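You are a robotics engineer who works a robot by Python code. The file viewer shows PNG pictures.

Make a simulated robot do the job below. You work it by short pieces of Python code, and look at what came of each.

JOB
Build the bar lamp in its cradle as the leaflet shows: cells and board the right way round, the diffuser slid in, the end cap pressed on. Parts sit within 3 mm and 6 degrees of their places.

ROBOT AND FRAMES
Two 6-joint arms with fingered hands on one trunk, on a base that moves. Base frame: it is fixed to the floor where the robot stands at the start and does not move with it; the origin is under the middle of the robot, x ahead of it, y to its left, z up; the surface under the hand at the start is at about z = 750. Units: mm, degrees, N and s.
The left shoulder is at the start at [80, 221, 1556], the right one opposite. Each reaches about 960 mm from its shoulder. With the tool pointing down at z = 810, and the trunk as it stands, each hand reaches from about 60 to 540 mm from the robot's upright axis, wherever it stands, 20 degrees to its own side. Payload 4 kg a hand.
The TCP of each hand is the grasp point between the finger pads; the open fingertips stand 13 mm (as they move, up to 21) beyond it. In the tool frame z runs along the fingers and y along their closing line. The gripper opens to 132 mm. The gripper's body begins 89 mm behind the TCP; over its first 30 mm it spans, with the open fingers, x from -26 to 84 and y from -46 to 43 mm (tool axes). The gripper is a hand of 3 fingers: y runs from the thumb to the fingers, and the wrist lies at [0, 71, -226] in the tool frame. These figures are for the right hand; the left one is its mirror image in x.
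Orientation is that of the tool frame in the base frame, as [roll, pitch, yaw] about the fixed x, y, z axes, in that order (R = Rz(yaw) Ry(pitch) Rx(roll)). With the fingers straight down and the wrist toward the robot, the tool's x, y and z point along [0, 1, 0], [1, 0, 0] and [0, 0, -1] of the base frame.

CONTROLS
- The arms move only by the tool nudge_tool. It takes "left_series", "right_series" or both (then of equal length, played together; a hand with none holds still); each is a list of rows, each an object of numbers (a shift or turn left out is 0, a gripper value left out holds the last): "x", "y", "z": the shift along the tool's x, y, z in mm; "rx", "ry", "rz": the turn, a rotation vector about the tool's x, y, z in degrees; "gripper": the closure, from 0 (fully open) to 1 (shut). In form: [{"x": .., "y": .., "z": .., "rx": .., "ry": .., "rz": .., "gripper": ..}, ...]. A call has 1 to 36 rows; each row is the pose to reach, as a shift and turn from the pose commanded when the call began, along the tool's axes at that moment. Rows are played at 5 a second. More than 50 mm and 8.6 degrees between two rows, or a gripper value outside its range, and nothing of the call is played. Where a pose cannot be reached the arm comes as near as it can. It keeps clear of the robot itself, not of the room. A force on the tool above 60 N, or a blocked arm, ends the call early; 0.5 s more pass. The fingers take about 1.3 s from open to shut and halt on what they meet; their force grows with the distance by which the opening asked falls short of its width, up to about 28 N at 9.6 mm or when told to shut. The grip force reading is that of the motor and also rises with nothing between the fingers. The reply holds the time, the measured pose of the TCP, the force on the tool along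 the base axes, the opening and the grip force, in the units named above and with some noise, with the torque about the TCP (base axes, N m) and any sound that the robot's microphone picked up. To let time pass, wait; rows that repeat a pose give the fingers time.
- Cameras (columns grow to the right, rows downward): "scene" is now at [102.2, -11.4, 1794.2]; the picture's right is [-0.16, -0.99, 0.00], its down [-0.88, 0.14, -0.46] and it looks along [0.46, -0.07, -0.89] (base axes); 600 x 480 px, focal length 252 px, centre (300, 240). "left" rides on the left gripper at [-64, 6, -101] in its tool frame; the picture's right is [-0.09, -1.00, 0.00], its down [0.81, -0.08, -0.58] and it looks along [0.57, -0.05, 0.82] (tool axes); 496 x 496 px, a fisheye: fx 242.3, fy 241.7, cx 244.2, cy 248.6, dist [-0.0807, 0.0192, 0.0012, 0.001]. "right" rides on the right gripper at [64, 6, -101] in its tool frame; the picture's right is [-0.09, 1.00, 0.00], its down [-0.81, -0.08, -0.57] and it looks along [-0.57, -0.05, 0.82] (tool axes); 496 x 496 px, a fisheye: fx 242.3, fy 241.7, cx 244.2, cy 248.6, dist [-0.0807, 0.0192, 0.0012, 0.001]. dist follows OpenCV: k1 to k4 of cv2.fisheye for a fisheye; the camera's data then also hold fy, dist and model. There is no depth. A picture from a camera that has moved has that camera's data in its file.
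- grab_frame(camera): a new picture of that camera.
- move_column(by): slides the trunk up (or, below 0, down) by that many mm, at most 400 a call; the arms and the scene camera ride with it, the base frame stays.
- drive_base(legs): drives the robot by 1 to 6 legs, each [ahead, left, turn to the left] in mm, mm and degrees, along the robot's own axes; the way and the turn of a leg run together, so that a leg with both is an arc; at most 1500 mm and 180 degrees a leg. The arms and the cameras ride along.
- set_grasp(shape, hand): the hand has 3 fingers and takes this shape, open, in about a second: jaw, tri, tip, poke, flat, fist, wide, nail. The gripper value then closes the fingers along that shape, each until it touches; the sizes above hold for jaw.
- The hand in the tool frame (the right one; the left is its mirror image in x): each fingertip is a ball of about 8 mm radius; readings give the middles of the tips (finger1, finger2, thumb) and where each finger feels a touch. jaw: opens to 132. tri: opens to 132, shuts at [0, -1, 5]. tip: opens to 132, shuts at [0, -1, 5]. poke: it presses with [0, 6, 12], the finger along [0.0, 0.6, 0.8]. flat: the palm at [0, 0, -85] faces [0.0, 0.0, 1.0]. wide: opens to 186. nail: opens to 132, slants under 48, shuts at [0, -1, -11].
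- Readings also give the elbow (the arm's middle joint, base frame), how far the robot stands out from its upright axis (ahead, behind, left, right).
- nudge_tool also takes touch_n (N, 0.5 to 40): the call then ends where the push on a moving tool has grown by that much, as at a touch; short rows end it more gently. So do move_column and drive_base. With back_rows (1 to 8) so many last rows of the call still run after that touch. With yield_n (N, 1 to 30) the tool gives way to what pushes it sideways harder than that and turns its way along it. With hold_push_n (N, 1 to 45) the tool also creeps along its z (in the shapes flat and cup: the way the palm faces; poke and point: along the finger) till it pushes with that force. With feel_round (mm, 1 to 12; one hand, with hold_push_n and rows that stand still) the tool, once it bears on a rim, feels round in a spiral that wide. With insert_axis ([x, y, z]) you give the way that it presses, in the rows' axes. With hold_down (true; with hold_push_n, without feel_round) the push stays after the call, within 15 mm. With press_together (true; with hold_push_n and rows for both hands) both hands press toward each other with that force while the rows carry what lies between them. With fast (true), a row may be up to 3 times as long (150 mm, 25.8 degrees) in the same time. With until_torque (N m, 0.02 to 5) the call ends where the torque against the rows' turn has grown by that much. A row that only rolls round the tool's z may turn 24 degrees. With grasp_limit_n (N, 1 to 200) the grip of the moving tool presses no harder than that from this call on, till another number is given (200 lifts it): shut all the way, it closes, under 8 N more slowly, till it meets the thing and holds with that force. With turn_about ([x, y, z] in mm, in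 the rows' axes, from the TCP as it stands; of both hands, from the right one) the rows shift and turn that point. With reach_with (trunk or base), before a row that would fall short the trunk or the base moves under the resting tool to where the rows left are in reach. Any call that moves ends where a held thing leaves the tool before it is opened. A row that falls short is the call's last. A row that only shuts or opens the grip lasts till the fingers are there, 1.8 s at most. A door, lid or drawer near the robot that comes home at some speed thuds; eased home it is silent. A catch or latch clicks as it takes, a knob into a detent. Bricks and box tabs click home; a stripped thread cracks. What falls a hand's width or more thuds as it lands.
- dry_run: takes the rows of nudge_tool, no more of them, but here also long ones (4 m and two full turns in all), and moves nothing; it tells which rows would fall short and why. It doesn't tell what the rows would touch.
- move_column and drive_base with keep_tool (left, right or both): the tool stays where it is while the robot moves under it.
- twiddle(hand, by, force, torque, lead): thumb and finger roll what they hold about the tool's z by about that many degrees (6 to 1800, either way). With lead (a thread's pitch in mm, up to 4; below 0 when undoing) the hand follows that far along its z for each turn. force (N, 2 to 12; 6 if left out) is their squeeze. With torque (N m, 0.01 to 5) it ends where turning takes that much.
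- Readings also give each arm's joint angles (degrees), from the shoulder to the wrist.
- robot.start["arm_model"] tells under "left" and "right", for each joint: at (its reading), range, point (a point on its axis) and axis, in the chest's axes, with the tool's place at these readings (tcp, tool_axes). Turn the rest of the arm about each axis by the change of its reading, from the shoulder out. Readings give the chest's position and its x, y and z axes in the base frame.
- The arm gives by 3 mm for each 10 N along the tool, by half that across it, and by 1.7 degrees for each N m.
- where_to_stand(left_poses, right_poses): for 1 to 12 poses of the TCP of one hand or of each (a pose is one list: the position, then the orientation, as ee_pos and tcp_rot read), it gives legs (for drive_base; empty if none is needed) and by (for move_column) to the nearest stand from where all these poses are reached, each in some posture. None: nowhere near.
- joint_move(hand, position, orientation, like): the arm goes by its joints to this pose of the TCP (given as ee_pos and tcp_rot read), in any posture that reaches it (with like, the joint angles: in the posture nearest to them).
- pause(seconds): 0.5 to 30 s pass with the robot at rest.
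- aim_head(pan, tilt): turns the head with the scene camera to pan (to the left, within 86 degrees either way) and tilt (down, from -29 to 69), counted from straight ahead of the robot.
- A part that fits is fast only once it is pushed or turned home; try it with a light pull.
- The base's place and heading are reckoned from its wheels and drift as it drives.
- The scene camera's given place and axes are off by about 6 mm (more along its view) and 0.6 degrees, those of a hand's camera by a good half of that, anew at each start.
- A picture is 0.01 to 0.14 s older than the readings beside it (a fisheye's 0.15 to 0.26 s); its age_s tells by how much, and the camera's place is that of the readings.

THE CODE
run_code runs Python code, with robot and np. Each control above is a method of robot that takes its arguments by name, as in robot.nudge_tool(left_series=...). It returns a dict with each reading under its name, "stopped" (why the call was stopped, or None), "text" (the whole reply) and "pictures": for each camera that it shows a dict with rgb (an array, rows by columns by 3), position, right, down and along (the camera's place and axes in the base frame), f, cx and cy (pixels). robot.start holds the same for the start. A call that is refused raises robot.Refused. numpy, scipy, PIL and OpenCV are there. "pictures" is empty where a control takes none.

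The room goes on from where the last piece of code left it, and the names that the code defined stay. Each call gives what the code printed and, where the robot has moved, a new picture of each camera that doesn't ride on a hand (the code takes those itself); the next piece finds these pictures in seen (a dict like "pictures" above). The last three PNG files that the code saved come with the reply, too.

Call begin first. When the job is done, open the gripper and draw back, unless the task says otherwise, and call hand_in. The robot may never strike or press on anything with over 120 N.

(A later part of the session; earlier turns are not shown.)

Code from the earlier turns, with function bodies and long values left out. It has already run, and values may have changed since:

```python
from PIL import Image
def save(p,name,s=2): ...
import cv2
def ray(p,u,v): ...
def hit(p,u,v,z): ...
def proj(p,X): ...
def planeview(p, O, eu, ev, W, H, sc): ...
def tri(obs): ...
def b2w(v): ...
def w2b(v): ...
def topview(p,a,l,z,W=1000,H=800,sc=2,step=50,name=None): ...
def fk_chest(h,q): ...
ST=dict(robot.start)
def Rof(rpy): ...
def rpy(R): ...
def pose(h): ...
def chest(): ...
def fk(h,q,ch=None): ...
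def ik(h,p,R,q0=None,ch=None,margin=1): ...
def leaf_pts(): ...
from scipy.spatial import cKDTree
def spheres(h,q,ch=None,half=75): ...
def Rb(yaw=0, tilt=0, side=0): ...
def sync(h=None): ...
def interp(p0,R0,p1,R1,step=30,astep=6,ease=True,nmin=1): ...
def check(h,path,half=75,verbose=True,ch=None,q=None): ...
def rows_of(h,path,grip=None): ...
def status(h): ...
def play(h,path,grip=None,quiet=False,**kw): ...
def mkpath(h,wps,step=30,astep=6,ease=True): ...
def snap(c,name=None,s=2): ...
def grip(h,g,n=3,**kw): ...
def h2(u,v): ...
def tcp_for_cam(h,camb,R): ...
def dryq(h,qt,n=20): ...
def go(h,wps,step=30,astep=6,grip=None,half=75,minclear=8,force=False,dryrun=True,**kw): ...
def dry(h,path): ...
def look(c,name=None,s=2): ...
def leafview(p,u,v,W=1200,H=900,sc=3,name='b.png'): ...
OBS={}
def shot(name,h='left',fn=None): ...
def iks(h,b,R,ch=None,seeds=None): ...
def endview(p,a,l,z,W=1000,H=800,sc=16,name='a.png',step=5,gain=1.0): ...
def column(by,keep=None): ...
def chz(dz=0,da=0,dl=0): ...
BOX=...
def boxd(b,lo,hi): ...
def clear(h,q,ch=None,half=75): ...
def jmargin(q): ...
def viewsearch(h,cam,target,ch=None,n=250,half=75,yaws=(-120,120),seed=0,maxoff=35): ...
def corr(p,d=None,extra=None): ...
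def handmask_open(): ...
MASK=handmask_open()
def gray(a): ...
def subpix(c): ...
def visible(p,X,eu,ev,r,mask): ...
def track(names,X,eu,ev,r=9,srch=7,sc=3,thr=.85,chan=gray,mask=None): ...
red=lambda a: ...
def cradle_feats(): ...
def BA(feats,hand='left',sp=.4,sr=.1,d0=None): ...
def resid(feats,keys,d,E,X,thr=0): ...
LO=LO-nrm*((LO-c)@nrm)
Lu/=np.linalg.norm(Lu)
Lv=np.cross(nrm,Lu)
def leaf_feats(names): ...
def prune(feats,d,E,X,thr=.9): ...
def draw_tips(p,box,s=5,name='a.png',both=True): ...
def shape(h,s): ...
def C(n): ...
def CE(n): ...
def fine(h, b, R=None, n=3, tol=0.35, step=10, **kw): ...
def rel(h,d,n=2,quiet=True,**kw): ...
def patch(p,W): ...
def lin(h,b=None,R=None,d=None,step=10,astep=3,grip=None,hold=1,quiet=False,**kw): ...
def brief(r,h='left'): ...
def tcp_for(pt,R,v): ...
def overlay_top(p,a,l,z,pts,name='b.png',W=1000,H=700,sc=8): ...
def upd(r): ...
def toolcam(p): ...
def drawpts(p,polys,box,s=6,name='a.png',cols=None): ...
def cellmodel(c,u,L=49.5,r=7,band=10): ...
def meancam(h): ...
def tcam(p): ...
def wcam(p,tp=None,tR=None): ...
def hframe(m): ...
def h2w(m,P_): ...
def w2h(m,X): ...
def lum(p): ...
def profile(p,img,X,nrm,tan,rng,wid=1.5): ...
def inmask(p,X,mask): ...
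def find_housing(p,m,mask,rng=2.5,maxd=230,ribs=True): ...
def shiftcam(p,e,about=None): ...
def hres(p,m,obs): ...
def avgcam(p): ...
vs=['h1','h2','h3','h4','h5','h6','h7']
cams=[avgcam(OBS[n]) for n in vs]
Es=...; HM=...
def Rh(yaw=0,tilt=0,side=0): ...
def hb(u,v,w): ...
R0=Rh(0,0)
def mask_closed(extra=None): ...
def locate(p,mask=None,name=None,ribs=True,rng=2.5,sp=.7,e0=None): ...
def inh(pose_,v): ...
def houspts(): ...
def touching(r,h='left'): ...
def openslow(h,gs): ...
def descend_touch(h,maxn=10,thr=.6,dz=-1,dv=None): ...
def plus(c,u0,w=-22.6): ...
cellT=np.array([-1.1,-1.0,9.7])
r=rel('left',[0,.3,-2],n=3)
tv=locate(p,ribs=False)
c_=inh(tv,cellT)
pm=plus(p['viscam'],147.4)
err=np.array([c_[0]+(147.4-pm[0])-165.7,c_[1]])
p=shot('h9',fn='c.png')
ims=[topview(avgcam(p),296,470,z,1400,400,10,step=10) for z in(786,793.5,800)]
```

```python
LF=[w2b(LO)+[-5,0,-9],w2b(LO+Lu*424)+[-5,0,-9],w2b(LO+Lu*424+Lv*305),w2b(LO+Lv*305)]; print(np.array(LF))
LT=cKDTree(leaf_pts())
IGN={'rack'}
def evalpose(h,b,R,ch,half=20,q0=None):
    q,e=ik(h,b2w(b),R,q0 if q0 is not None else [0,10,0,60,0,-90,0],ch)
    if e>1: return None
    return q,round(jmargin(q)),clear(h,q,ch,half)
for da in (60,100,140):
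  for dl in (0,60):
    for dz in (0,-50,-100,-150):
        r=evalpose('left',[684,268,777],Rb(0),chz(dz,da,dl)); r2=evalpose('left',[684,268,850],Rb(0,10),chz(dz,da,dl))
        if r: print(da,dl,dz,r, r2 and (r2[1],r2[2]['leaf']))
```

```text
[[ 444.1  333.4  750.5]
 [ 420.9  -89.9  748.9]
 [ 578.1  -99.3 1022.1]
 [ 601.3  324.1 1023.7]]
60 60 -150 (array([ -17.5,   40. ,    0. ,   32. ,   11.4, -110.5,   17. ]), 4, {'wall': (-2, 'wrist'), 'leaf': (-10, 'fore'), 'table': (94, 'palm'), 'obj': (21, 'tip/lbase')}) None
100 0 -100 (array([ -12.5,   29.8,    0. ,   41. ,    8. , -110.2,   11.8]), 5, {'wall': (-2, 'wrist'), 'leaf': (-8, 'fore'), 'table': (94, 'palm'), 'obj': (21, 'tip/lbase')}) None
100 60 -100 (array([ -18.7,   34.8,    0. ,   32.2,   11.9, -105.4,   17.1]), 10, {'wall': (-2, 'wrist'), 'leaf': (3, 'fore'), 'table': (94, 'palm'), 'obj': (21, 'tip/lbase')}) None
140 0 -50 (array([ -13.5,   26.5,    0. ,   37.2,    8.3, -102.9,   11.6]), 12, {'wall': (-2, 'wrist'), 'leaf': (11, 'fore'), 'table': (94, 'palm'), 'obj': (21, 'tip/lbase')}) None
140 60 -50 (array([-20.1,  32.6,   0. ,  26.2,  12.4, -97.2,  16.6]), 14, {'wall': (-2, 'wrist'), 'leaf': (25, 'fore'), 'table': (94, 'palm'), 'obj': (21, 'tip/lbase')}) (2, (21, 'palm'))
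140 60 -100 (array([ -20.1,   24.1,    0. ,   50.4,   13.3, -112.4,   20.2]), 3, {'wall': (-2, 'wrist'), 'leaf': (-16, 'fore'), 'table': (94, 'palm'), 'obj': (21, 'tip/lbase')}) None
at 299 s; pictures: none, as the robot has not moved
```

```python
sync('right')
for b,R_ in (([400,-300,1000],Rb(-25,25)),([380,-280,960],Rb(-25,15)),([420,-330,1020],Rb(-30,30))):
    print(iks('right',b,R_)[:1])
wp=[([560,-300,1080],Rb(-15,45)),([400,-300,990],Rb(-25,25))]
path=mkpath('right',wp); check('right',path,half=30); print(dry('right',path))
wpl=[([400,520,880],Rb(0,20))]
path=mkpath('left',wpl); check('left',path,half=50); print(dry('left',path))
```

```text
[]
[]
[]
right ikerr 5.5 dq 3 q [  44.7  -10.     0.   113.    -5.4 -116.   -20.8] {'wall': (146, 'tip'), 'leaf': (153, 'cam'), 'table': (292, 'palm'), 'obj': (288, 'tip/lbase')}
right hand would fall short: row 12, 13, 14, 15 (row 12: joint 5 at its end (1 is at the shoulder); short by 8.0 mm and 2.0 degrees; no clear posture reaches the last pose from here; it does with the base 100.0 mm ahead and 0.0 to the left; it does with the tool turned by [-5.0, -13.0, 4.0] degrees about the base axes; with reach_with the robot looks for a place from which the rows are in reach)
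False
left ikerr 0.0 dq 3 q [  28.9  -12.8    0.    98.   -10.1 -102.6  -30.4] {'wall': (347, 'tip'), 'leaf': (181, 'tip'), 'table': (155, 'palm'), 'obj': (42, 'tip/blk2')}
True
at 299 s; pictures: scene
```

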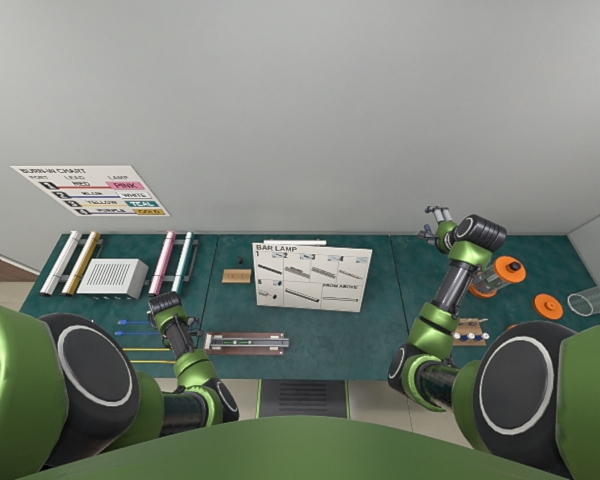

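```python
for wp in ([([560,-300,1080],Rb(-15,45)),([360,-350,990],Rb(-45,32))],[([560,-300,1080],Rb(-15,45)),([380,-340,1000],Rb(-45,35))]):
    path=mkpath('right',wp); check('right',path,half=30); ok=dry('right',path); print(ok)
    if ok: break
if ok:
    go('right',wp,half=30); go('left',wpl,half=50)
    r=upd(robot.drive_base(legs=[[150,55,0]])); sync(); print(r['stopped'],w2b(ST['robot x, y, heading'][:2]+[0]),ST['robot x, y, heading']); status('left'); status('right')
```

```text
right ikerr 0.0 dq 3 q [  54.7  -12.3    0.   114.7   -1.4 -110.4   -9.3] {'wall': (146, 'tip'), 'leaf': (153, 'cam'), 'table': (290, 'palm'), 'obj': (325, 'tip/lbase')}
True
right ikerr 0.0 dq 3 q [  54.7  -12.3    0.   114.7   -1.4 -110.4   -9.3] {'wall': (146, 'tip'), 'leaf': (153, 'cam'), 'table': (290, 'palm'), 'obj': (325, 'tip/lbase')}
right at [ 359.6 -349.5  989.8] err [-0.4  0.5 -0.2] [-0.1  0.1 -0. ] F [ 0.5  0.  -0.5] open 39.2 gf 0.0 q [  55.   -12.9    0.   115.4   -1.5 -110.2   -9.7] stop None
left ikerr 0.0 dq 3 q [  28.9  -12.8    0.    97.9  -10.1 -102.6  -30.4] {'wall': (347, 'tip'), 'leaf': (181, 'tip'), 'table': (155, 'palm'), 'obj': (42, 'tip/blk2')}
left at [398.6 521.4 878.5] err [-1.4  1.4 -1.5] [ 0.2 -0.1  0.2] F [ 0.8 -0.3  1.1] open 92.5 gf 0.1 q [  29.5  -13.4    0.    98.4  -10.2 -102.1  -30.6] stop None
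None [211.7 209.7   0. ] [295.2, 40.6, -36.1]
left at [551.4 577.3 877.9] err [0. 0. 0.] [0. 0. 0.] F [-0.2 -0.2 -0.1] open 92.5 gf 0.1 q [  29.6  -13.4    0.    98.4  -10.2 -102.1  -30.7] stop None
right at [ 512.9 -292.4  989.2] err [0. 0. 0.] [0. 0. 0.] F [ 0.   0.1 -0.8] open 39.2 gf 0.0 q [  55.   -12.9    0.   115.3   -1.5 -110.2   -9.7] stop None
at 308 s; pictures: scene
```

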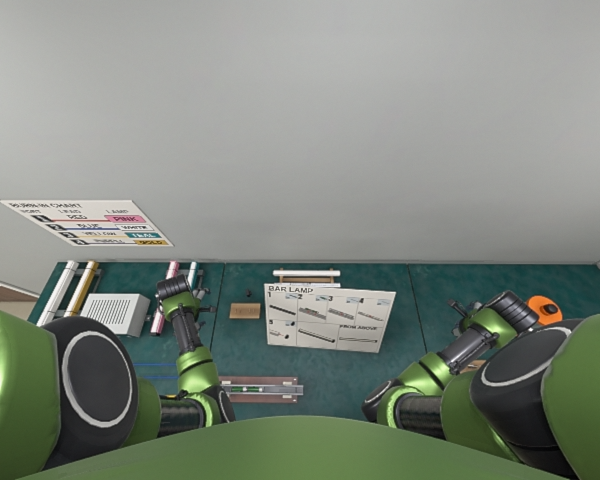

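```python
go('left',[([590,540,930],Rb(-30,45,10))],half=50); shot('w1',fn='a.png')
go('left',[([700,580,930],Rb(-10,45,20))],half=50); shot('w2',fn='b.png')
```

```text
left ikerr 0.0 dq 5 q [ 33.3 -22.9   0.  109.5   0.7 -77.7 -57.4] {'wall': (167, 'tip'), 'leaf': (161, 'cam'), 'table': (190, 'palm'), 'obj': (55, 'tip/lamps')}
left at [588.  539.5 930.8] err [-2.  -0.5  0.8] [0.1 0.2 0.1] F [-1.1  1.1 -0.4] open 92.5 gf 0.1 q [ 33.7 -23.3   0.  109.9   0.6 -77.9 -57.8] stop None
left ikerr 0.0 dq 9 q [ 15.8  -9.6   0.   97.5 -12.4 -78.5 -11.5] {'wall': (57, 'tip'), 'leaf': (140, 'cam'), 'table': (208, 'palm'), 'obj': (58, 'tip/lamps')}
left at [699.9 579.4 929.5] err [-0.1 -0.6 -0.5] [-0.   0.1 -0. ] F [-0.4  0.8  0.2] open 92.5 gf 0.1 q [ 16.2 -10.5   0.   98.5 -12.3 -78.4 -11.9] stop None
at 313 s; pictures: scene, a.png, b.png
```

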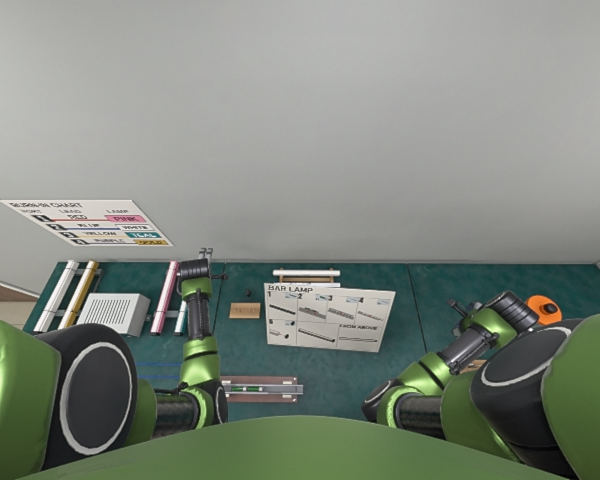

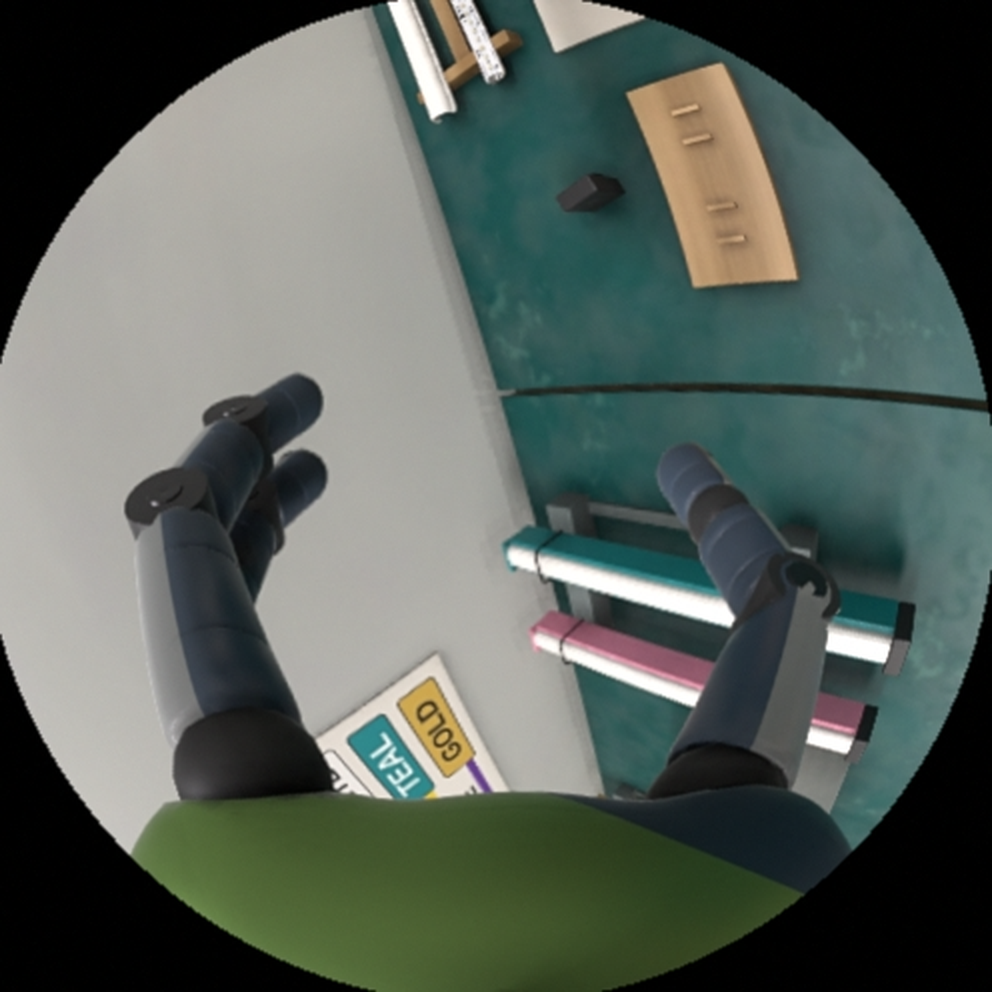

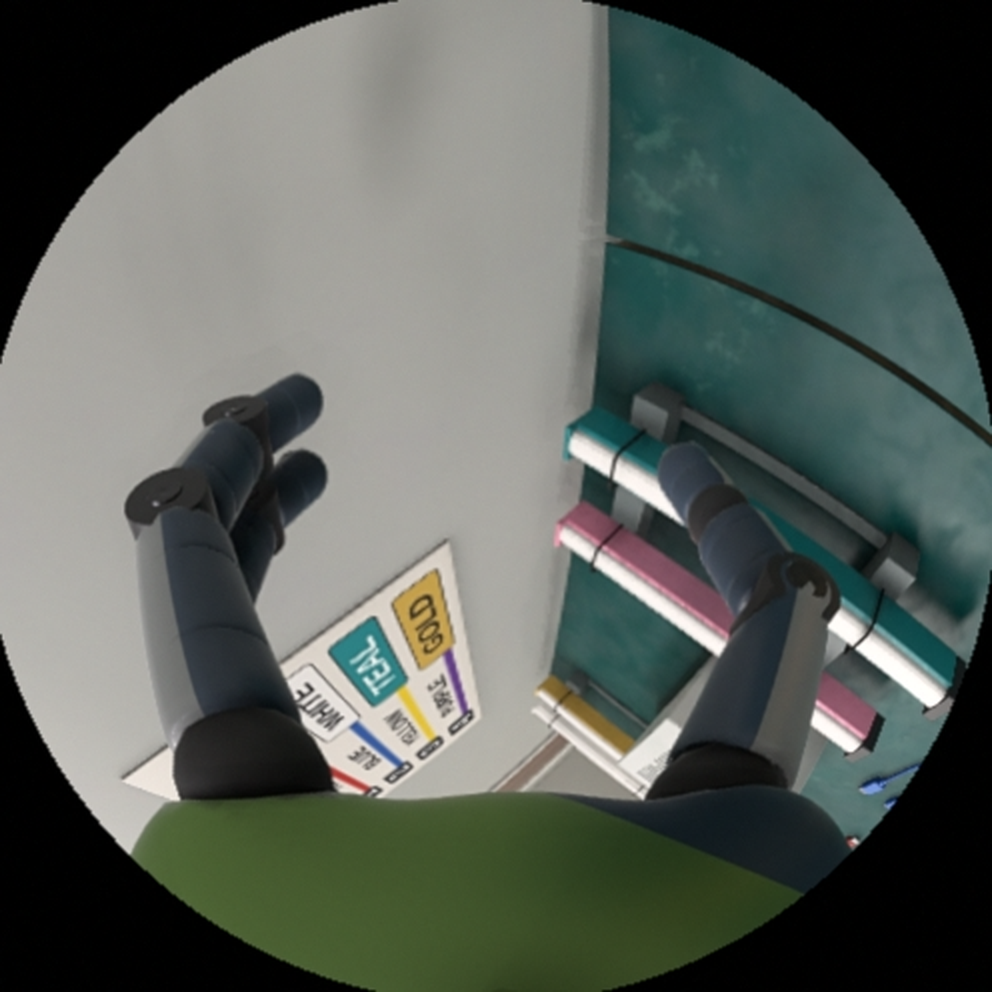

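```python
def A(n): return avgcam(OBS[n])
for a_,b_ in (((438,654),(447,540)),((433,675),(436,569)),((382,712),(373,614))):
    X,res=tri([(A('w1'),*h2(*a_)),(A('w2'),*h2(*b_))]); print(w2b(X),res)
X,res=tri([(A('w1'),*h2(438,654)),(A('w2'),*h2(447,540)),(A('e2'),*h2(118,383))]); print(w2b(X),res)
print('bench back edge',w2b(hit(A('w1'),*h2(503,396),750.5)),w2b(hit(A('w1'),*h2(372,10),750.5)))
print('tray',w2b(hit(A('w1'),*h2(626,94),761.5)),w2b(hit(A('w1'),*h2(799,279),761.5)))
for b,R_ in (([712,345,815],Rb(180,0,40)),([712,390,815],Rb(180,0,20)),([712,330,810],Rb(175,5,50))):
    r=evalpose('left',b,R_,None,40,[20,10,0,60,20,-40,140]); print(r)
```

```text
[806.6 760.4 877.3] [array([ 0., -0.]), array([-0.,  0.])]
[799.1 770.  894. ] [array([-0.4,  0.4]), array([ 0.6, -0.5])]
[801.1 771.1 949.3] [array([-0.,  0.]), array([ 0., -0.])]
[797.8 752.2 881.8] [array([-0.6, -0. ]), array([1.1, 1.9]), array([-0.5, -0.6])]
bench back edge [783.9 576.  750.5] [795.9 161.4 750.5]
tray [602.8 393.1 761.5] [539.3 510.5 761.5]
(array([  8.5,   6.3,   0. ,  54.5,  67.5, -39.7, 138.8]), 33, {'wall': (32, 'fing'), 'leaf': (104, 'tip'), 'table': (78, 'cam'), 'obj': (52, 'tip/lbase')})
(array([  4.9,   1.7,   0. ,  67.8,  35.1, -34.3, 158.6]), 13, {'wall': (32, 'fing'), 'leaf': (97, 'wrist'), 'table': (117, 'cam'), 'obj': (36, 'tip/cap')})
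(array([ 10.4,  18.7,   0. ,  30.4,  78.7, -48.1, 128.2]), 18, {'wall': (28, 'fing'), 'leaf': (95, 'tip'), 'table': (52, 'cam'), 'obj': (48, 'tip/lbase')})
at 313 s; pictures: none, as the robot has not moved
```

```python
WALL=812.
go('left',[([620,530,890],Rb(10,20)),([640,500,860],Rb(100,10))],half=50)
go('left',[([690,440,835],Rb(180,0,10))],half=50); shot('k1',fn='a.png')
go('left',[([712,345,815],Rb(180,0,40))],half=50,step=20); shot('k2',fn='b.png')
```

```text
left ikerr 0.0 dq 6 q [ 15.   -1.5   0.   83.4  29.9 -85.9  81.1] {'wall': (67, 'tip'), 'leaf': (107, 'cam'), 'table': (175, 'palm'), 'obj': (55, 'tip/cap')}
left at [638.5 499.4 860.1] err [-1.5 -0.6  0.1] [-0.1  0.1 -0.1] F [ 0.7 -0.1  0.2] open 92.5 gf 0.0 q [ 15.4  -2.3   0.   84.5  30.  -86.4  80.8] stop None
left ikerr 0.0 dq 8 q [  7.3  -3.6   0.   79.2  21.  -38.2 163.4] {'wall': (54, 'fing'), 'leaf': (108, 'wrist'), 'table': (150, 'palm'), 'obj': (37, 'tip/cap')}
left at [689.3 439.6 835.5] err [-0.7 -0.4  0.5] [ 0.2 -0.1 -0.1] F [ 0.1 -0.8  0.6] open 92.5 gf 0.1 q [  7.4  -4.6   0.   80.3  21.1 -38.2 163.1] stop None
left ikerr 0.0 dq 10 q [  8.6   6.3   0.   54.6  67.5 -39.7 138.8] {'wall': (32, 'fing'), 'leaf': (99, 'tip'), 'table': (78, 'cam'), 'obj': (32, 'tip/cap')}
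left at [711.2 345.2 813.8] err [-0.8  0.2 -1.2] [-0.   0.   0.2] F [-0.5 -0.2  0.2] open 92.5 gf 0.0 q [  8.8   5.1   0.   56.3  67.1 -39.9 139.3] stop None
at 325 s; pictures: scene, a.png, b.png
```

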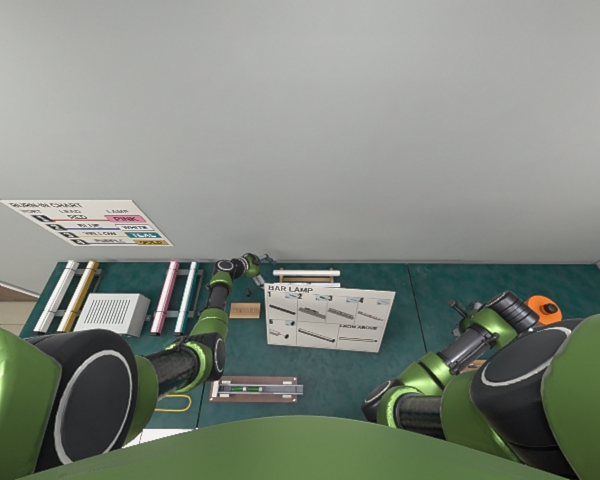

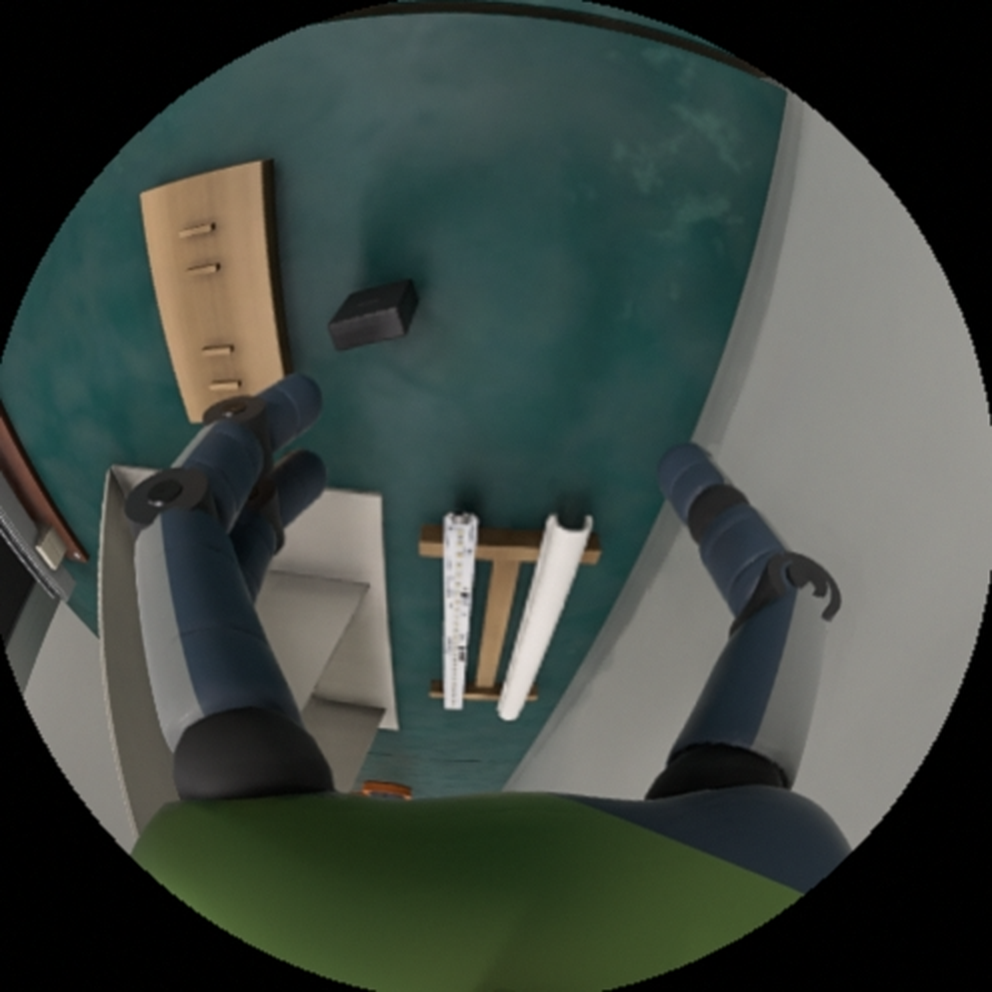

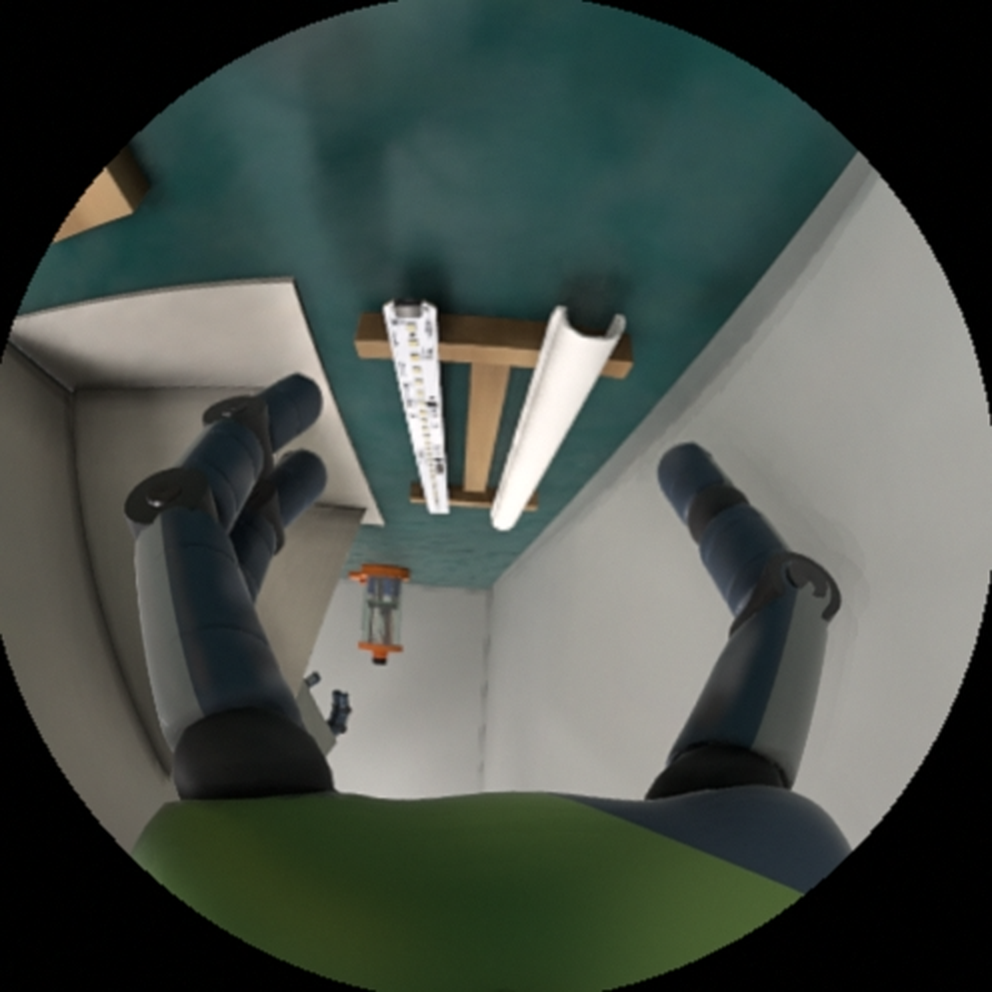

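```python
IGN=set(); BOX['rack']=([660,50,750],[762,345,786])
go('left',[([722,300,812],Rb(180,0,52)),([724,280,810],Rb(180,0,55))],half=50,step=12,astep=4); shot('k3',fn='a.png')
```

```text
left ikerr 0.0 dq 7 q [  4.4  19.9   0.   22.8 100.7 -44.  113.8] {'wall': (20, 'fing'), 'leaf': (60, 'tip'), 'table': (40, 'cam'), 'obj': (2, 'tip/rack')}
Traceback (most recent call last):
  File "code72", line 3, in <module>
    go('left',[([722,300,812],Rb(180,0,52)),([724,280,810],Rb(180,0,55))],half=50,step=12,astep=4); shot('k3',fn='a.png')
    ~~^^^^^^^^^^^^^^^^^^^^^^^^^^^^^^^^^^^^^^^^^^^^^^^^^^^^^^^^^^^^^^^^^^^^^^^^^^^^^^^^^^^^^^^^^^^^
  File "code16", line 5, in go
    if not force and (e>4 or min(v[0] for v in w.values())<minclear): raise RuntimeError('path not ok')
                                                                      ^^^^^^^^^^^^^^^^^^^^^^^^^^^^^^^^^
RuntimeError: path not ok
at 325 s; pictures: none, as the robot has not moved
```

```python
for n,a_,b_ in (('board corner near',(446,515),(384,303)),('board corner far',(477,515),(436,305)),('diff near flange',(548,517),(554,309)),('diff far flange',(592,516),(625,317)),('bar near top L',(419,540),(356,339)),('bar far top L',(601,550),(632,360)),('board R near',(445,708),(428,513)),('board R far',(462,708),(449,513)),('gusset foot',(370,584),(300,388))):
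    X,res=tri([(A('k1'),*h2(*a_)),(A('k2'),*h2(*b_))]); print(n,w2b(X),res)
endview(A('k2'),712,340,772,W=1400,H=500,sc=12,name='a.png')
```

```text
board corner near [675.4 344.4 764.7] [array([0., 0.]), array([-0. , -0.1])]
board corner far [691.  345.8 765.2] [array([0.4, 0.5]), array([-0.6, -0.8])]
diff near flange [726.  347.2 764.2] [array([0.2, 0.1]), array([-0.4, -0.1])]
diff far flange [745.6 355.6 769.6] [array([-0.2,  0.1]), array([ 0.4, -0.1])]
bar near top L [661.5 318.5 761.1] [array([0.3, 0.5]), array([-0.4, -0.7])]
bar far top L [762.3 316.9 758.8] [array([-0.3,  0.1]), array([ 0.4, -0.1])]
board R near [678.8  69.  766.5] [array([-0.1, -0.1]), array([0.2, 0.1])]
board R far [695.8  64.8 764.1] [array([0., 0.]), array([-0., -0.])]
gusset foot [629.2 276.2 762.1] [array([-0.6, -1. ]), array([0.8, 1.3])]
at 325 s; pictures: a.png
```

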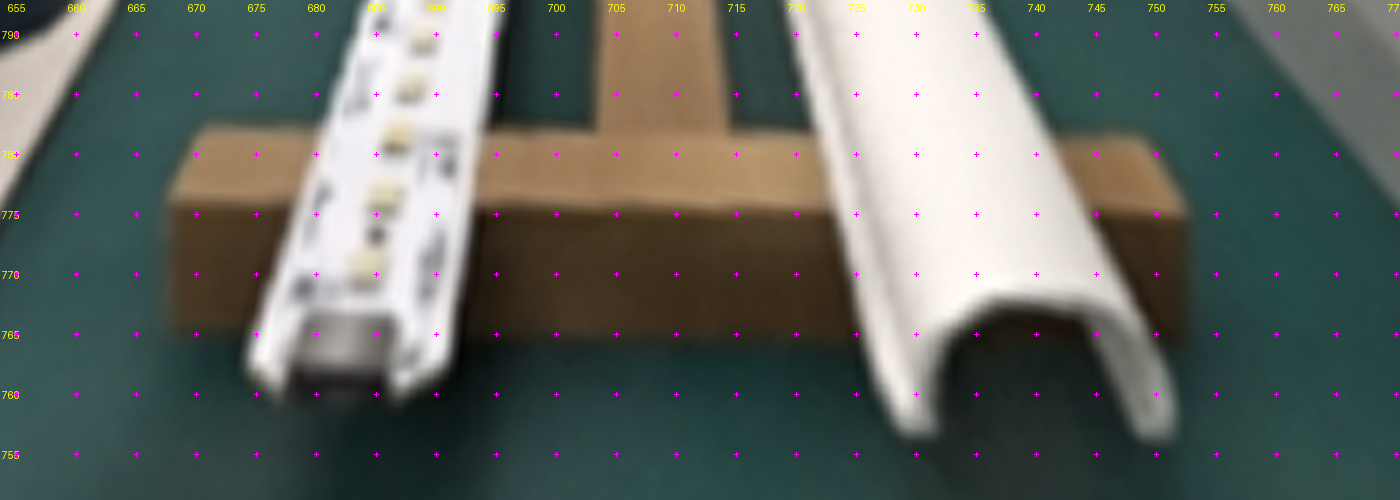

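```python
BOX['rack']=([660,70,750],[765,320,764]); BOX['board']=([674,60,760],[697,350,768]); BOX['diff']=([724,60,760],[755,353,778])
go('left',[([724,305,806],Rb(180,0,52)),([728,285,800],Rb(180,0,55))],half=50,step=12,astep=4); shot('k3',fn='a.png')
```

```text
left ikerr 5.9 dq 16 q [  4.8  24.9   0.   12.1 106.3 -44.7 105.5] {'wall': (18, 'fing'), 'leaf': (64, 'tip'), 'table': (36, 'cam'), 'obj': (14, 'tip/board')}
Traceback (most recent call last):
  File "code74", line 3, in <module>
    go('left',[([724,305,806],Rb(180,0,52)),([728,285,800],Rb(180,0,55))],half=50,step=12,astep=4); shot('k3',fn='a.png')
    ~~^^^^^^^^^^^^^^^^^^^^^^^^^^^^^^^^^^^^^^^^^^^^^^^^^^^^^^^^^^^^^^^^^^^^^^^^^^^^^^^^^^^^^^^^^^^^
  File "code16", line 5, in go
    if not force and (e>4 or min(v[0] for v in w.values())<minclear): raise RuntimeError('path not ok')
                                                                      ^^^^^^^^^^^^^^^^^^^^^^^^^^^^^^^^^
RuntimeError: path not ok
at 325 s; pictures: none, as the robot has not moved
```

```python
column(-40,keep='left')
go('left',[([724,305,806],Rb(180,0,52)),([728,285,800],Rb(180,0,55))],half=50,step=12,astep=4); shot('k3',fn='a.png')
```

```text
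chest z 1516.9 None
left at [711.  344.8 813.6] err [0. 0. 0.] [0. 0. 0.] F [-0.6  0.7  0.7] open 92.5 gf 0.0 q [  8.7   1.2   0.   68.3  58.9 -43.5 150.3] stop None
right at [ 512.2 -294.3  950.1] err [0. 0. 0.] [0. 0. 0.] F [ 0.1  0.8 -0.2] open 39.2 gf 0.1 q [  55.2  -12.9    0.   115.1   -1.5 -109.9   -9.8] stop None
left ikerr 0.0 dq 5 q [  5.1  11.9   0.   42.6  87.9 -43.6 130.9] {'wall': (16, 'fing'), 'leaf': (66, 'tip'), 'table': (30, 'cam'), 'obj': (10, 'tip/board')}
left at [728.3 284.8 802.2] err [ 0.3 -0.2  2.2] [-0.1  0.1 -0.2] F [-0.   0.5 -0.2] open 92.5 gf 0.0 q [  5.3  10.9   0.   44.6  86.8 -44.1 132.2] stop None
at 329 s; pictures: scene, a.png
```

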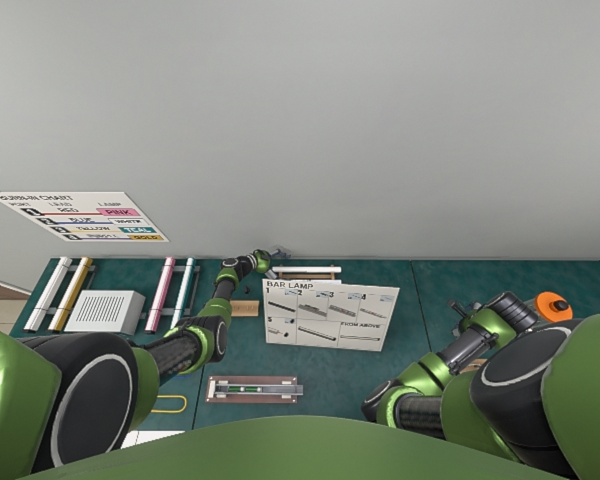

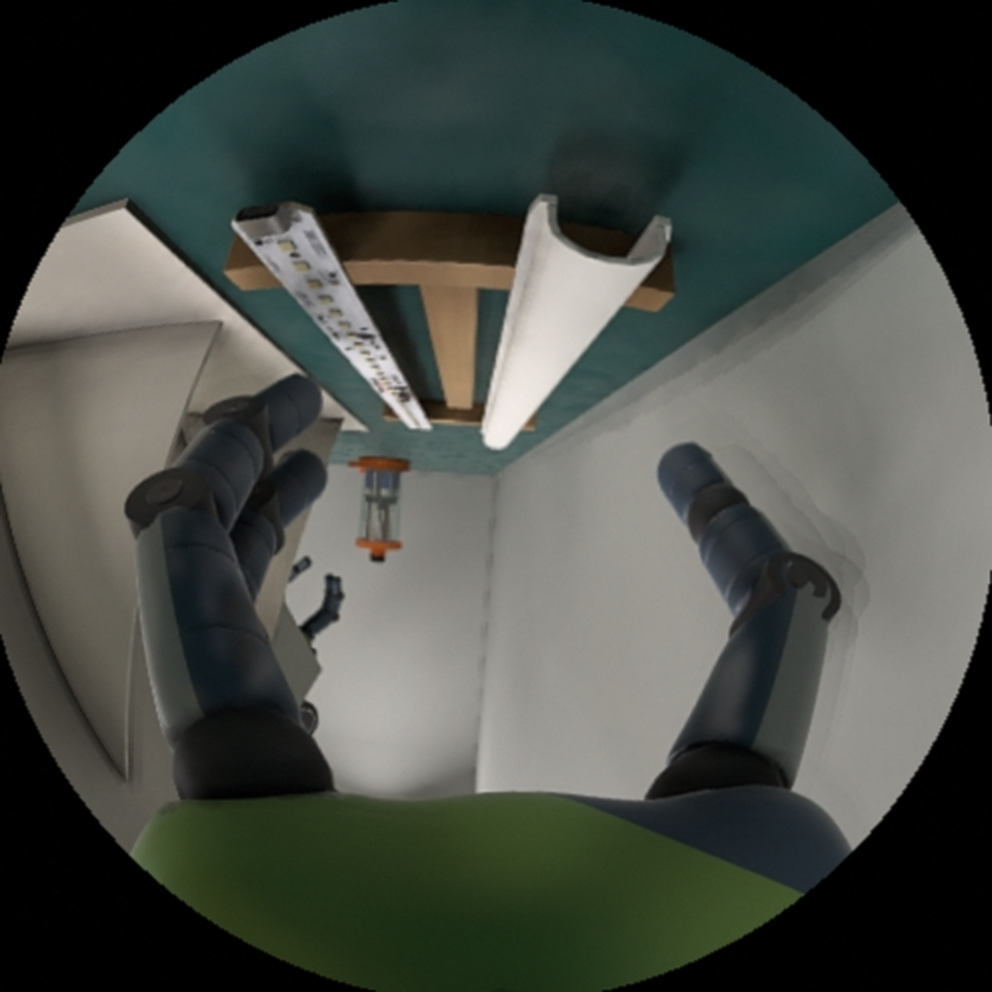

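```python
for n,a_,b_,c_ in (('diff near foot in',None,(567,309),(556,195)),('diff far foot in',None,(613,315),(655,215)),('diff top',(571,530),(590,334),(603,259)),('bar near top L',(419,540),(356,339),(225,271)),('bar far top L',(601,550),(632,360),(673,291)),('bar near bot L',(421,527),(358,313),None),('gusset foot',(370,584),None,(220,322)),('plate corner',(381,494),(293,279),(127,200)),('gusset top',None,(168,775),(127,781)),('longbar R near',(476,686),(464,491),(447,409)),('longbar R far',(497,686),(486,491),(472,409))):
    o=[(A(k),*h2(*x)) for k,x in zip(('k1','k2','k3'),(a_,b_,c_)) if x]
    X,res=tri(o); print(n,w2b(X),res)
endview(A('k3'),738,350,767,W=1000,H=600,sc=25,step=2,name='a.png',gain=1.2)
endview(A('k3'),684,350,765,W=1000,H=600,sc=25,step=2,name='b.png',gain=1.4)
ims=[topview(A(n),710,250,z,900,400,4,step=10) for n in('k1','k3') for z in(753,756,759)]
Image.fromarray(np.vstack([np.hstack([ims[i],ims[i+3]]) for i in range(3)])).save('c.png')
```

```text
diff near foot in [729.7 349.1 765. ] [array([-0., -0.]), array([0. , 0.1])]
diff far foot in [738.3 364.7 777.1] [array([ 0., -0.]), array([-0.1,  0.1])]
diff top [734.4 355.4 778.7] [array([ 0.3, -0.4]), array([0.1, 1.3]), array([-1.2, -1.7])]
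bar near top L [661.9 319.3 762.4] [array([0.5, 0.9]), array([-0.4,  0.2]), array([-0.7, -2.2])]
bar far top L [759.5 323.4 764. ] [array([-0.5, -0.1]), array([0.3, 0.9]), array([ 0.8, -1. ])]
bar near bot L [661.1 319.9 751.5] [array([-0.2, -0.5]), array([0.3, 0.7])]
gusset foot [627.3 260.8 753.9] [array([0.2, 0.5]), array([-0.4, -0.7])]
plate corner [640.2 340.7 750.4] [array([-0. ,  0.6]), array([ 0.1, -0.2]), array([-0.2, -0.9])]
gusset top [569.3 264.4 953.2] [array([1.3, 1.1]), array([-1.5, -1. ])]
longbar R near [706.6 109.4 756.9] [array([ 0.1, -0. ]), array([-0. ,  0.3]), array([-0.2, -0.3])]
longbar R far [723.4 113.9 757.1] [array([-0.9, -0.5]), array([0.3, 0.5]), array([0.9, 0.3])]
at 329 s; pictures: a.png, b.png, c.png
```

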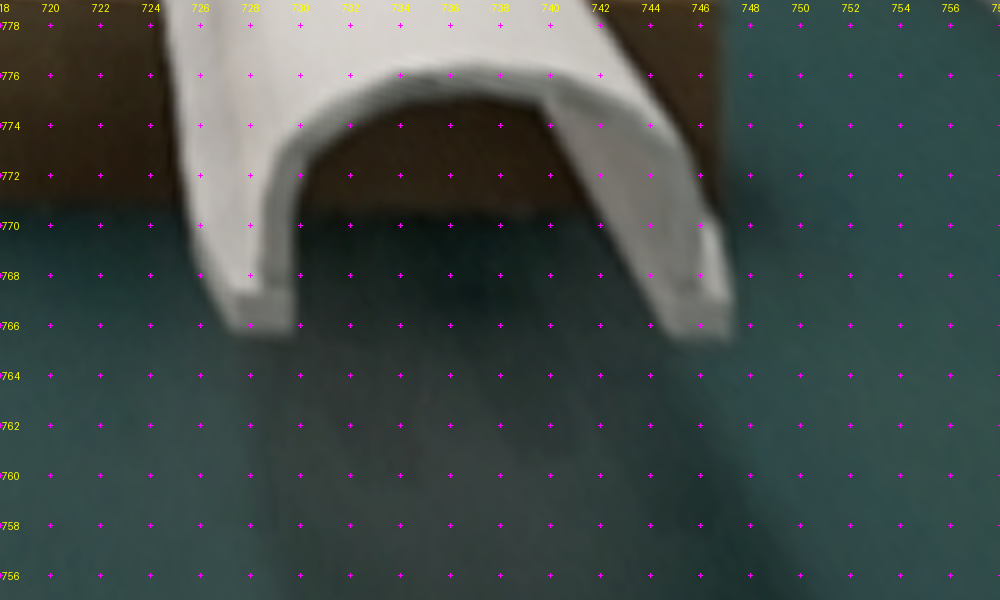

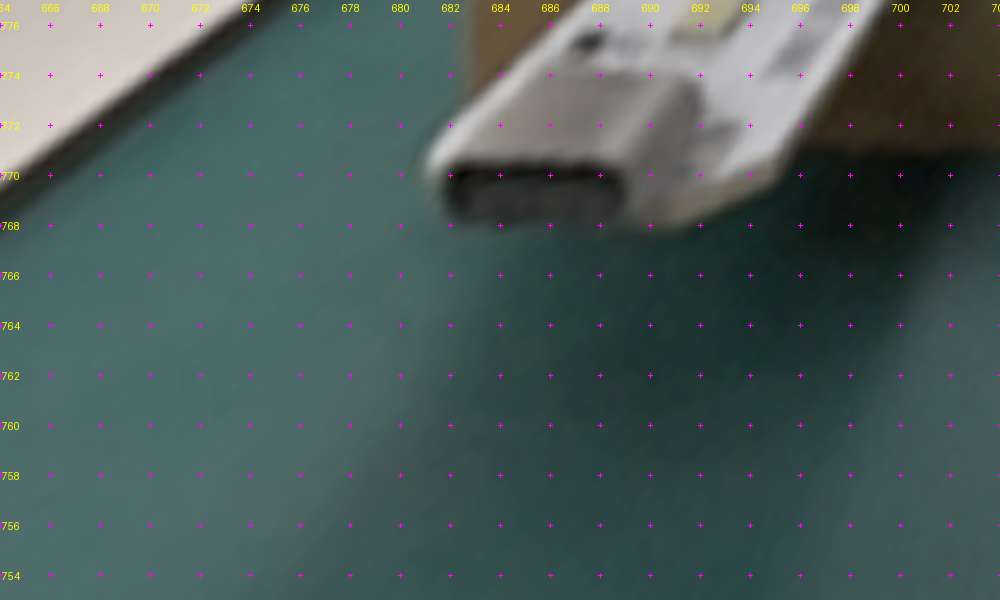

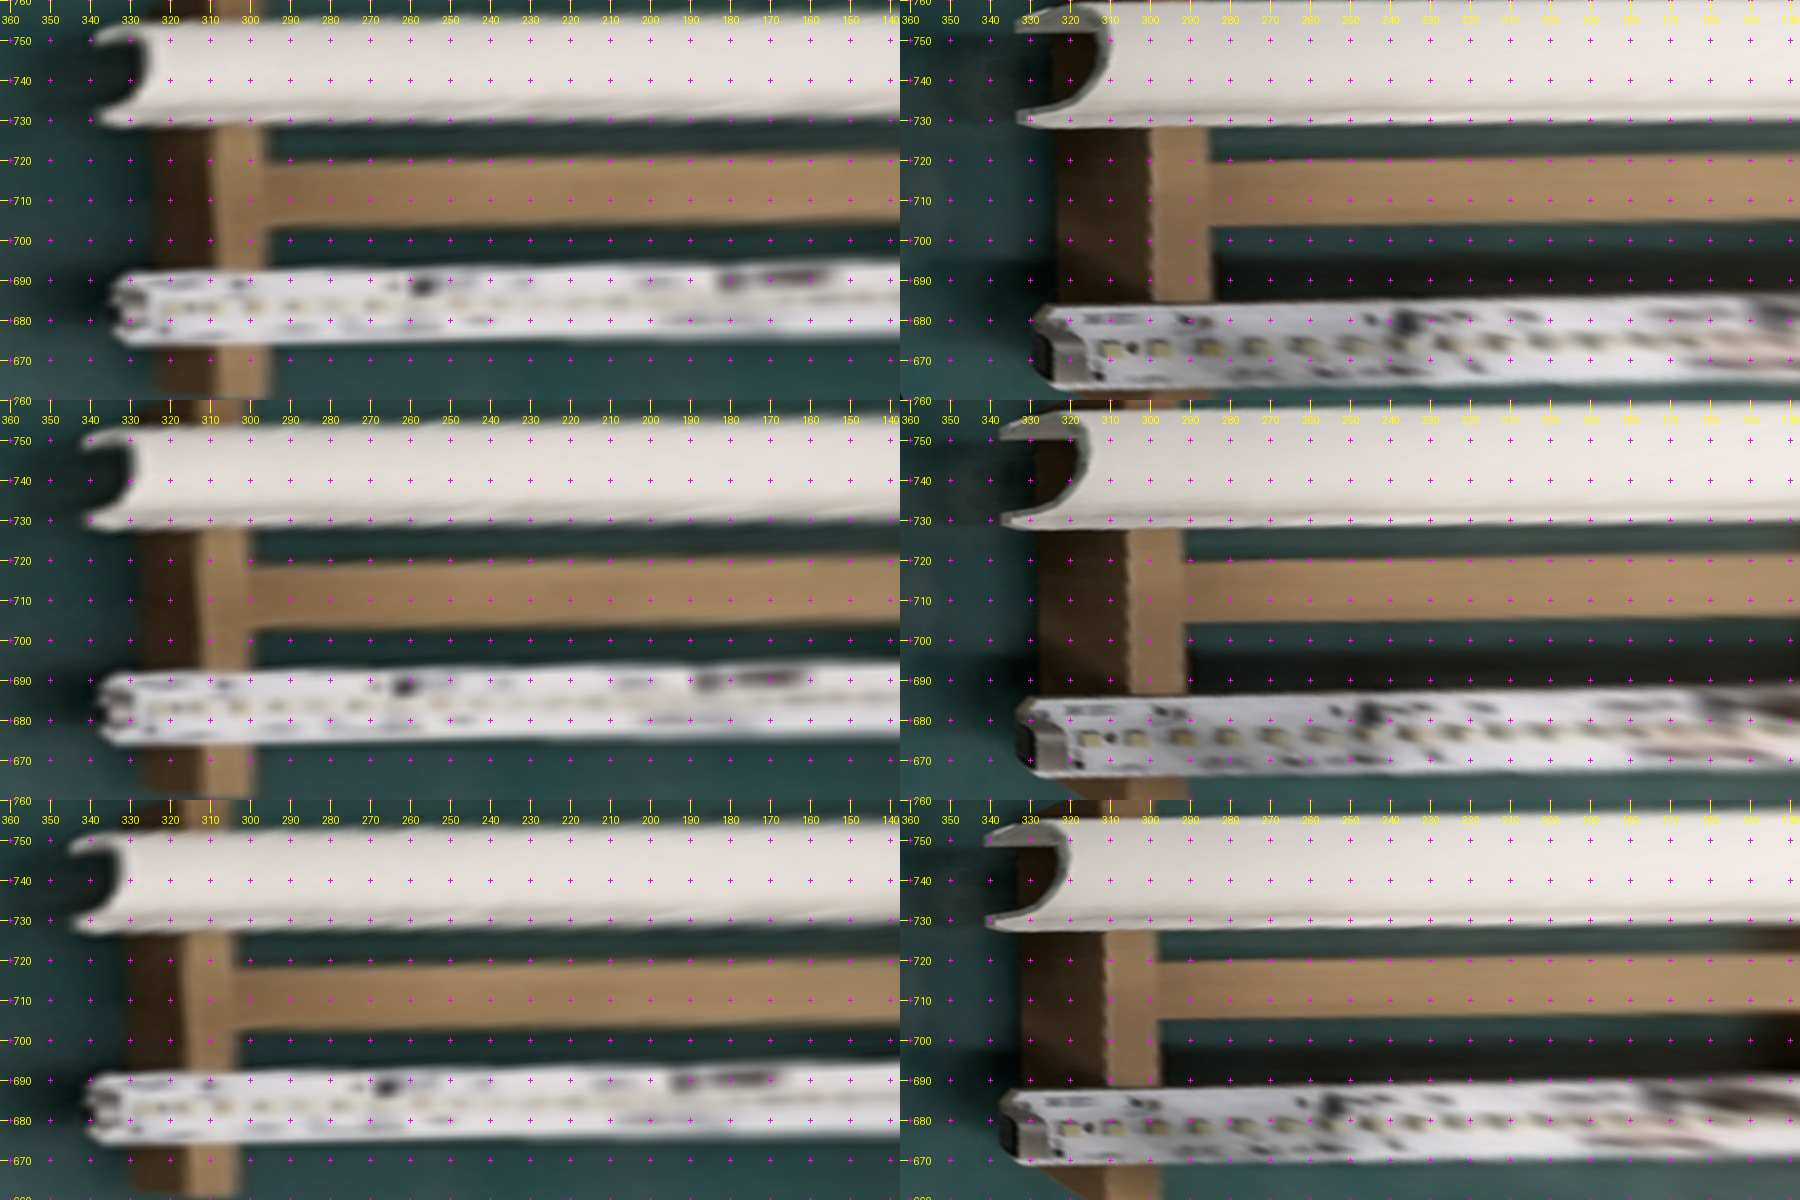

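```python
def leaf_pts():
    pts=[]
    for s_ in np.linspace(0,1,60):
        for t in np.linspace(0,1,44):
            pts.append((LF[0]*(1-s_)+LF[1]*s_)*(1-t)+(LF[3]*(1-s_)+LF[2]*s_)*t)
    for b0,r0,t0 in (([448,268,750],[629,261,752],[569,264,955]),([432,15,750],[613,8,752],[553,11,955])):
        b0,r0,t0=map(np.array,(b0,r0,t0))
        for u in np.linspace(0,1,36):
            for v in np.linspace(0,1,24): pts.append((b0*(1-v)+r0*v)*(1-u)+t0*u)
    return np.array(pts)
LF=[x+[0,7,0] for x in LF]; LT=cKDTree(leaf_pts())
def spheres(h,q,ch=None,half=75):
    p,R,pts=fk(h,q,ch); sg=1 if h=='right' else -1
    S=[]
    for t in np.linspace(0,1,5): S.append(('upper',pts[2]*(1-t)+pts[3]*t,65))
    S.append(('elbow',pts[3],70))
    for t in np.linspace(0,1,9): S.append(('fore',pts[4]*(1-t)+pts[5]*t,48 if t<.3 else 40))
    S.append(('wrist',pts[5],52)); S.append(('fl',pts[6],42))
    T=lambda v:p+R@np.array([v[0]*sg,v[1],v[2]],float)
    S+= [('palm',T([0,0,-115]),48),('palm',T([0,15,-145]),45),('cam',T([68,6,-108]),26)]
    for x,y in((12,1),(-12,1),(0,-1)):
        S.append(('tip',T([x,y*half,6]),10)); S.append(('fing',T([x,y*(half*.35+46),-28]),13)); S.append(('fing',T([x,y*(half*.15+36),-70]),14))
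    return S
go('left',[([712,345,818],Rb(180,0,40)),([690,450,840],Rb(180,0,10))],half=50,step=20,astep=5)
go('left',[([640,500,850],Rb(100,10))],half=50)
grip('left',0.78,quiet=True)
go('left',[([640,500,850],Rb(20,20))],half=22)
for dz in (0,10,20,30):
  for wp in ([([684,450,810],Rb(1,12)),([684,340,800],Rb(1,8)),([684,280,795],Rb(1,5)),([684,280,769],Rb(1,3))],):
    path=mkpath('left',wp); print(dz,end=' '); check('left',path,half=20,ch=chz(dz))
    print('   ',evalpose('left',[684,280,769],Rb(1,3),chz(dz)))
```

```text
left ikerr 0.0 dq 8 q [  9.   -5.6   0.   88.7  19.5 -45.9 164.9] {'wall': (9, 'fing'), 'leaf': (54, 'tip'), 'table': (34, 'cam'), 'obj': (10, 'tip/board')}
left at [691.3 450.  841.4] err [1.3 0.  1.4] [-0.  -0.1 -0.1] F [ 0.5 -0.8 -0.2] open 92.5 gf 0.0 q [  9.4  -6.    0.   89.4  20.  -46.2 164.4] stop None
left ikerr 0.0 dq 8 q [ 15.   -2.5   0.   89.3  29.8 -90.2  83.5] {'wall': (47, 'fing'), 'leaf': (114, 'wrist'), 'table': (156, 'palm'), 'obj': (40, 'tip/cap')}
left at [640.5 499.8 851.4] err [ 0.5 -0.2  1.4] [ 0.  -0.1 -0.1] F [-0.7 -0.6 -0.1] open 92.5 gf 0.0 q [ 15.2  -3.2   0.   90.4  29.9 -90.4  83.2] stop None
left ikerr 0.0 dq 6 q [   9.9   -4.5    0.    91.6    3.3 -107.     9.8] {'wall': (77, 'cam'), 'leaf': (86, 'cam'), 'table': (160, 'palm'), 'obj': (51, 'tip/cap')}
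left at [640.3 500.5 851.7] err [0.3 0.5 1.7] [-0.1 -0.  -0.1] F [ 0.4 -0.2  0.2] open 29.4 gf 0.0 q [  10.2   -5.1    0.    92.6    3.3 -107.     9.2] stop None
0 left ikerr 0.0 dq 16 q [-19.1  26.2   0.   34.4  11.6 -96.1  16.9] {'wall': (17, 'wrist'), 'leaf': (7, 'fore'), 'table': (86, 'palm'), 'obj': (-10, 'tip/rack')}
    (array([-19.1,  26.2,   0. ,  34.4,  11.6, -96.1,  16.9]), 19, {'wall': (17, 'wrist'), 'leaf': (9, 'fing'), 'table': (86, 'palm'), 'obj': (-10, 'tip/rack')})
10 left ikerr 0.0 dq 19 q [-19.1  29.1   0.   27.2  11.5 -91.8  16. ] {'wall': (17, 'wrist'), 'leaf': (9, 'fing'), 'table': (86, 'palm'), 'obj': (-10, 'tip/rack')}
    (array([-19.1,  29.1,   0. ,  27.2,  11.5, -91.8,  16. ]), 15, {'wall': (17, 'wrist'), 'leaf': (9, 'fing'), 'table': (86, 'palm'), 'obj': (-10, 'tip/rack')})
20 left ikerr 0.9 dq 30 q [-19.1  35.8   0.   12.1  11.6 -83.4  14.3] {'wall': (18, 'wrist'), 'leaf': (8, 'fing'), 'table': (86, 'palm'), 'obj': (-10, 'tip/rack')}
    (array([-19.1,  35.8,   0. ,  12.1,  11.6, -83.4,  14.3]), 0, {'wall': (18, 'wrist'), 'leaf': (8, 'fing'), 'table': (86, 'palm'), 'obj': (-10, 'tip/rack')})
30 left ikerr 6.7 dq 25 q [-19.2  35.1   0.   12.1  11.6 -81.8  14.1] {'wall': (25, 'wrist'), 'leaf': (8, 'fing'), 'table': (90, 'palm'), 'obj': (-9, 'tip/rack')}
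    None
at 342 s; pictures: scene
```

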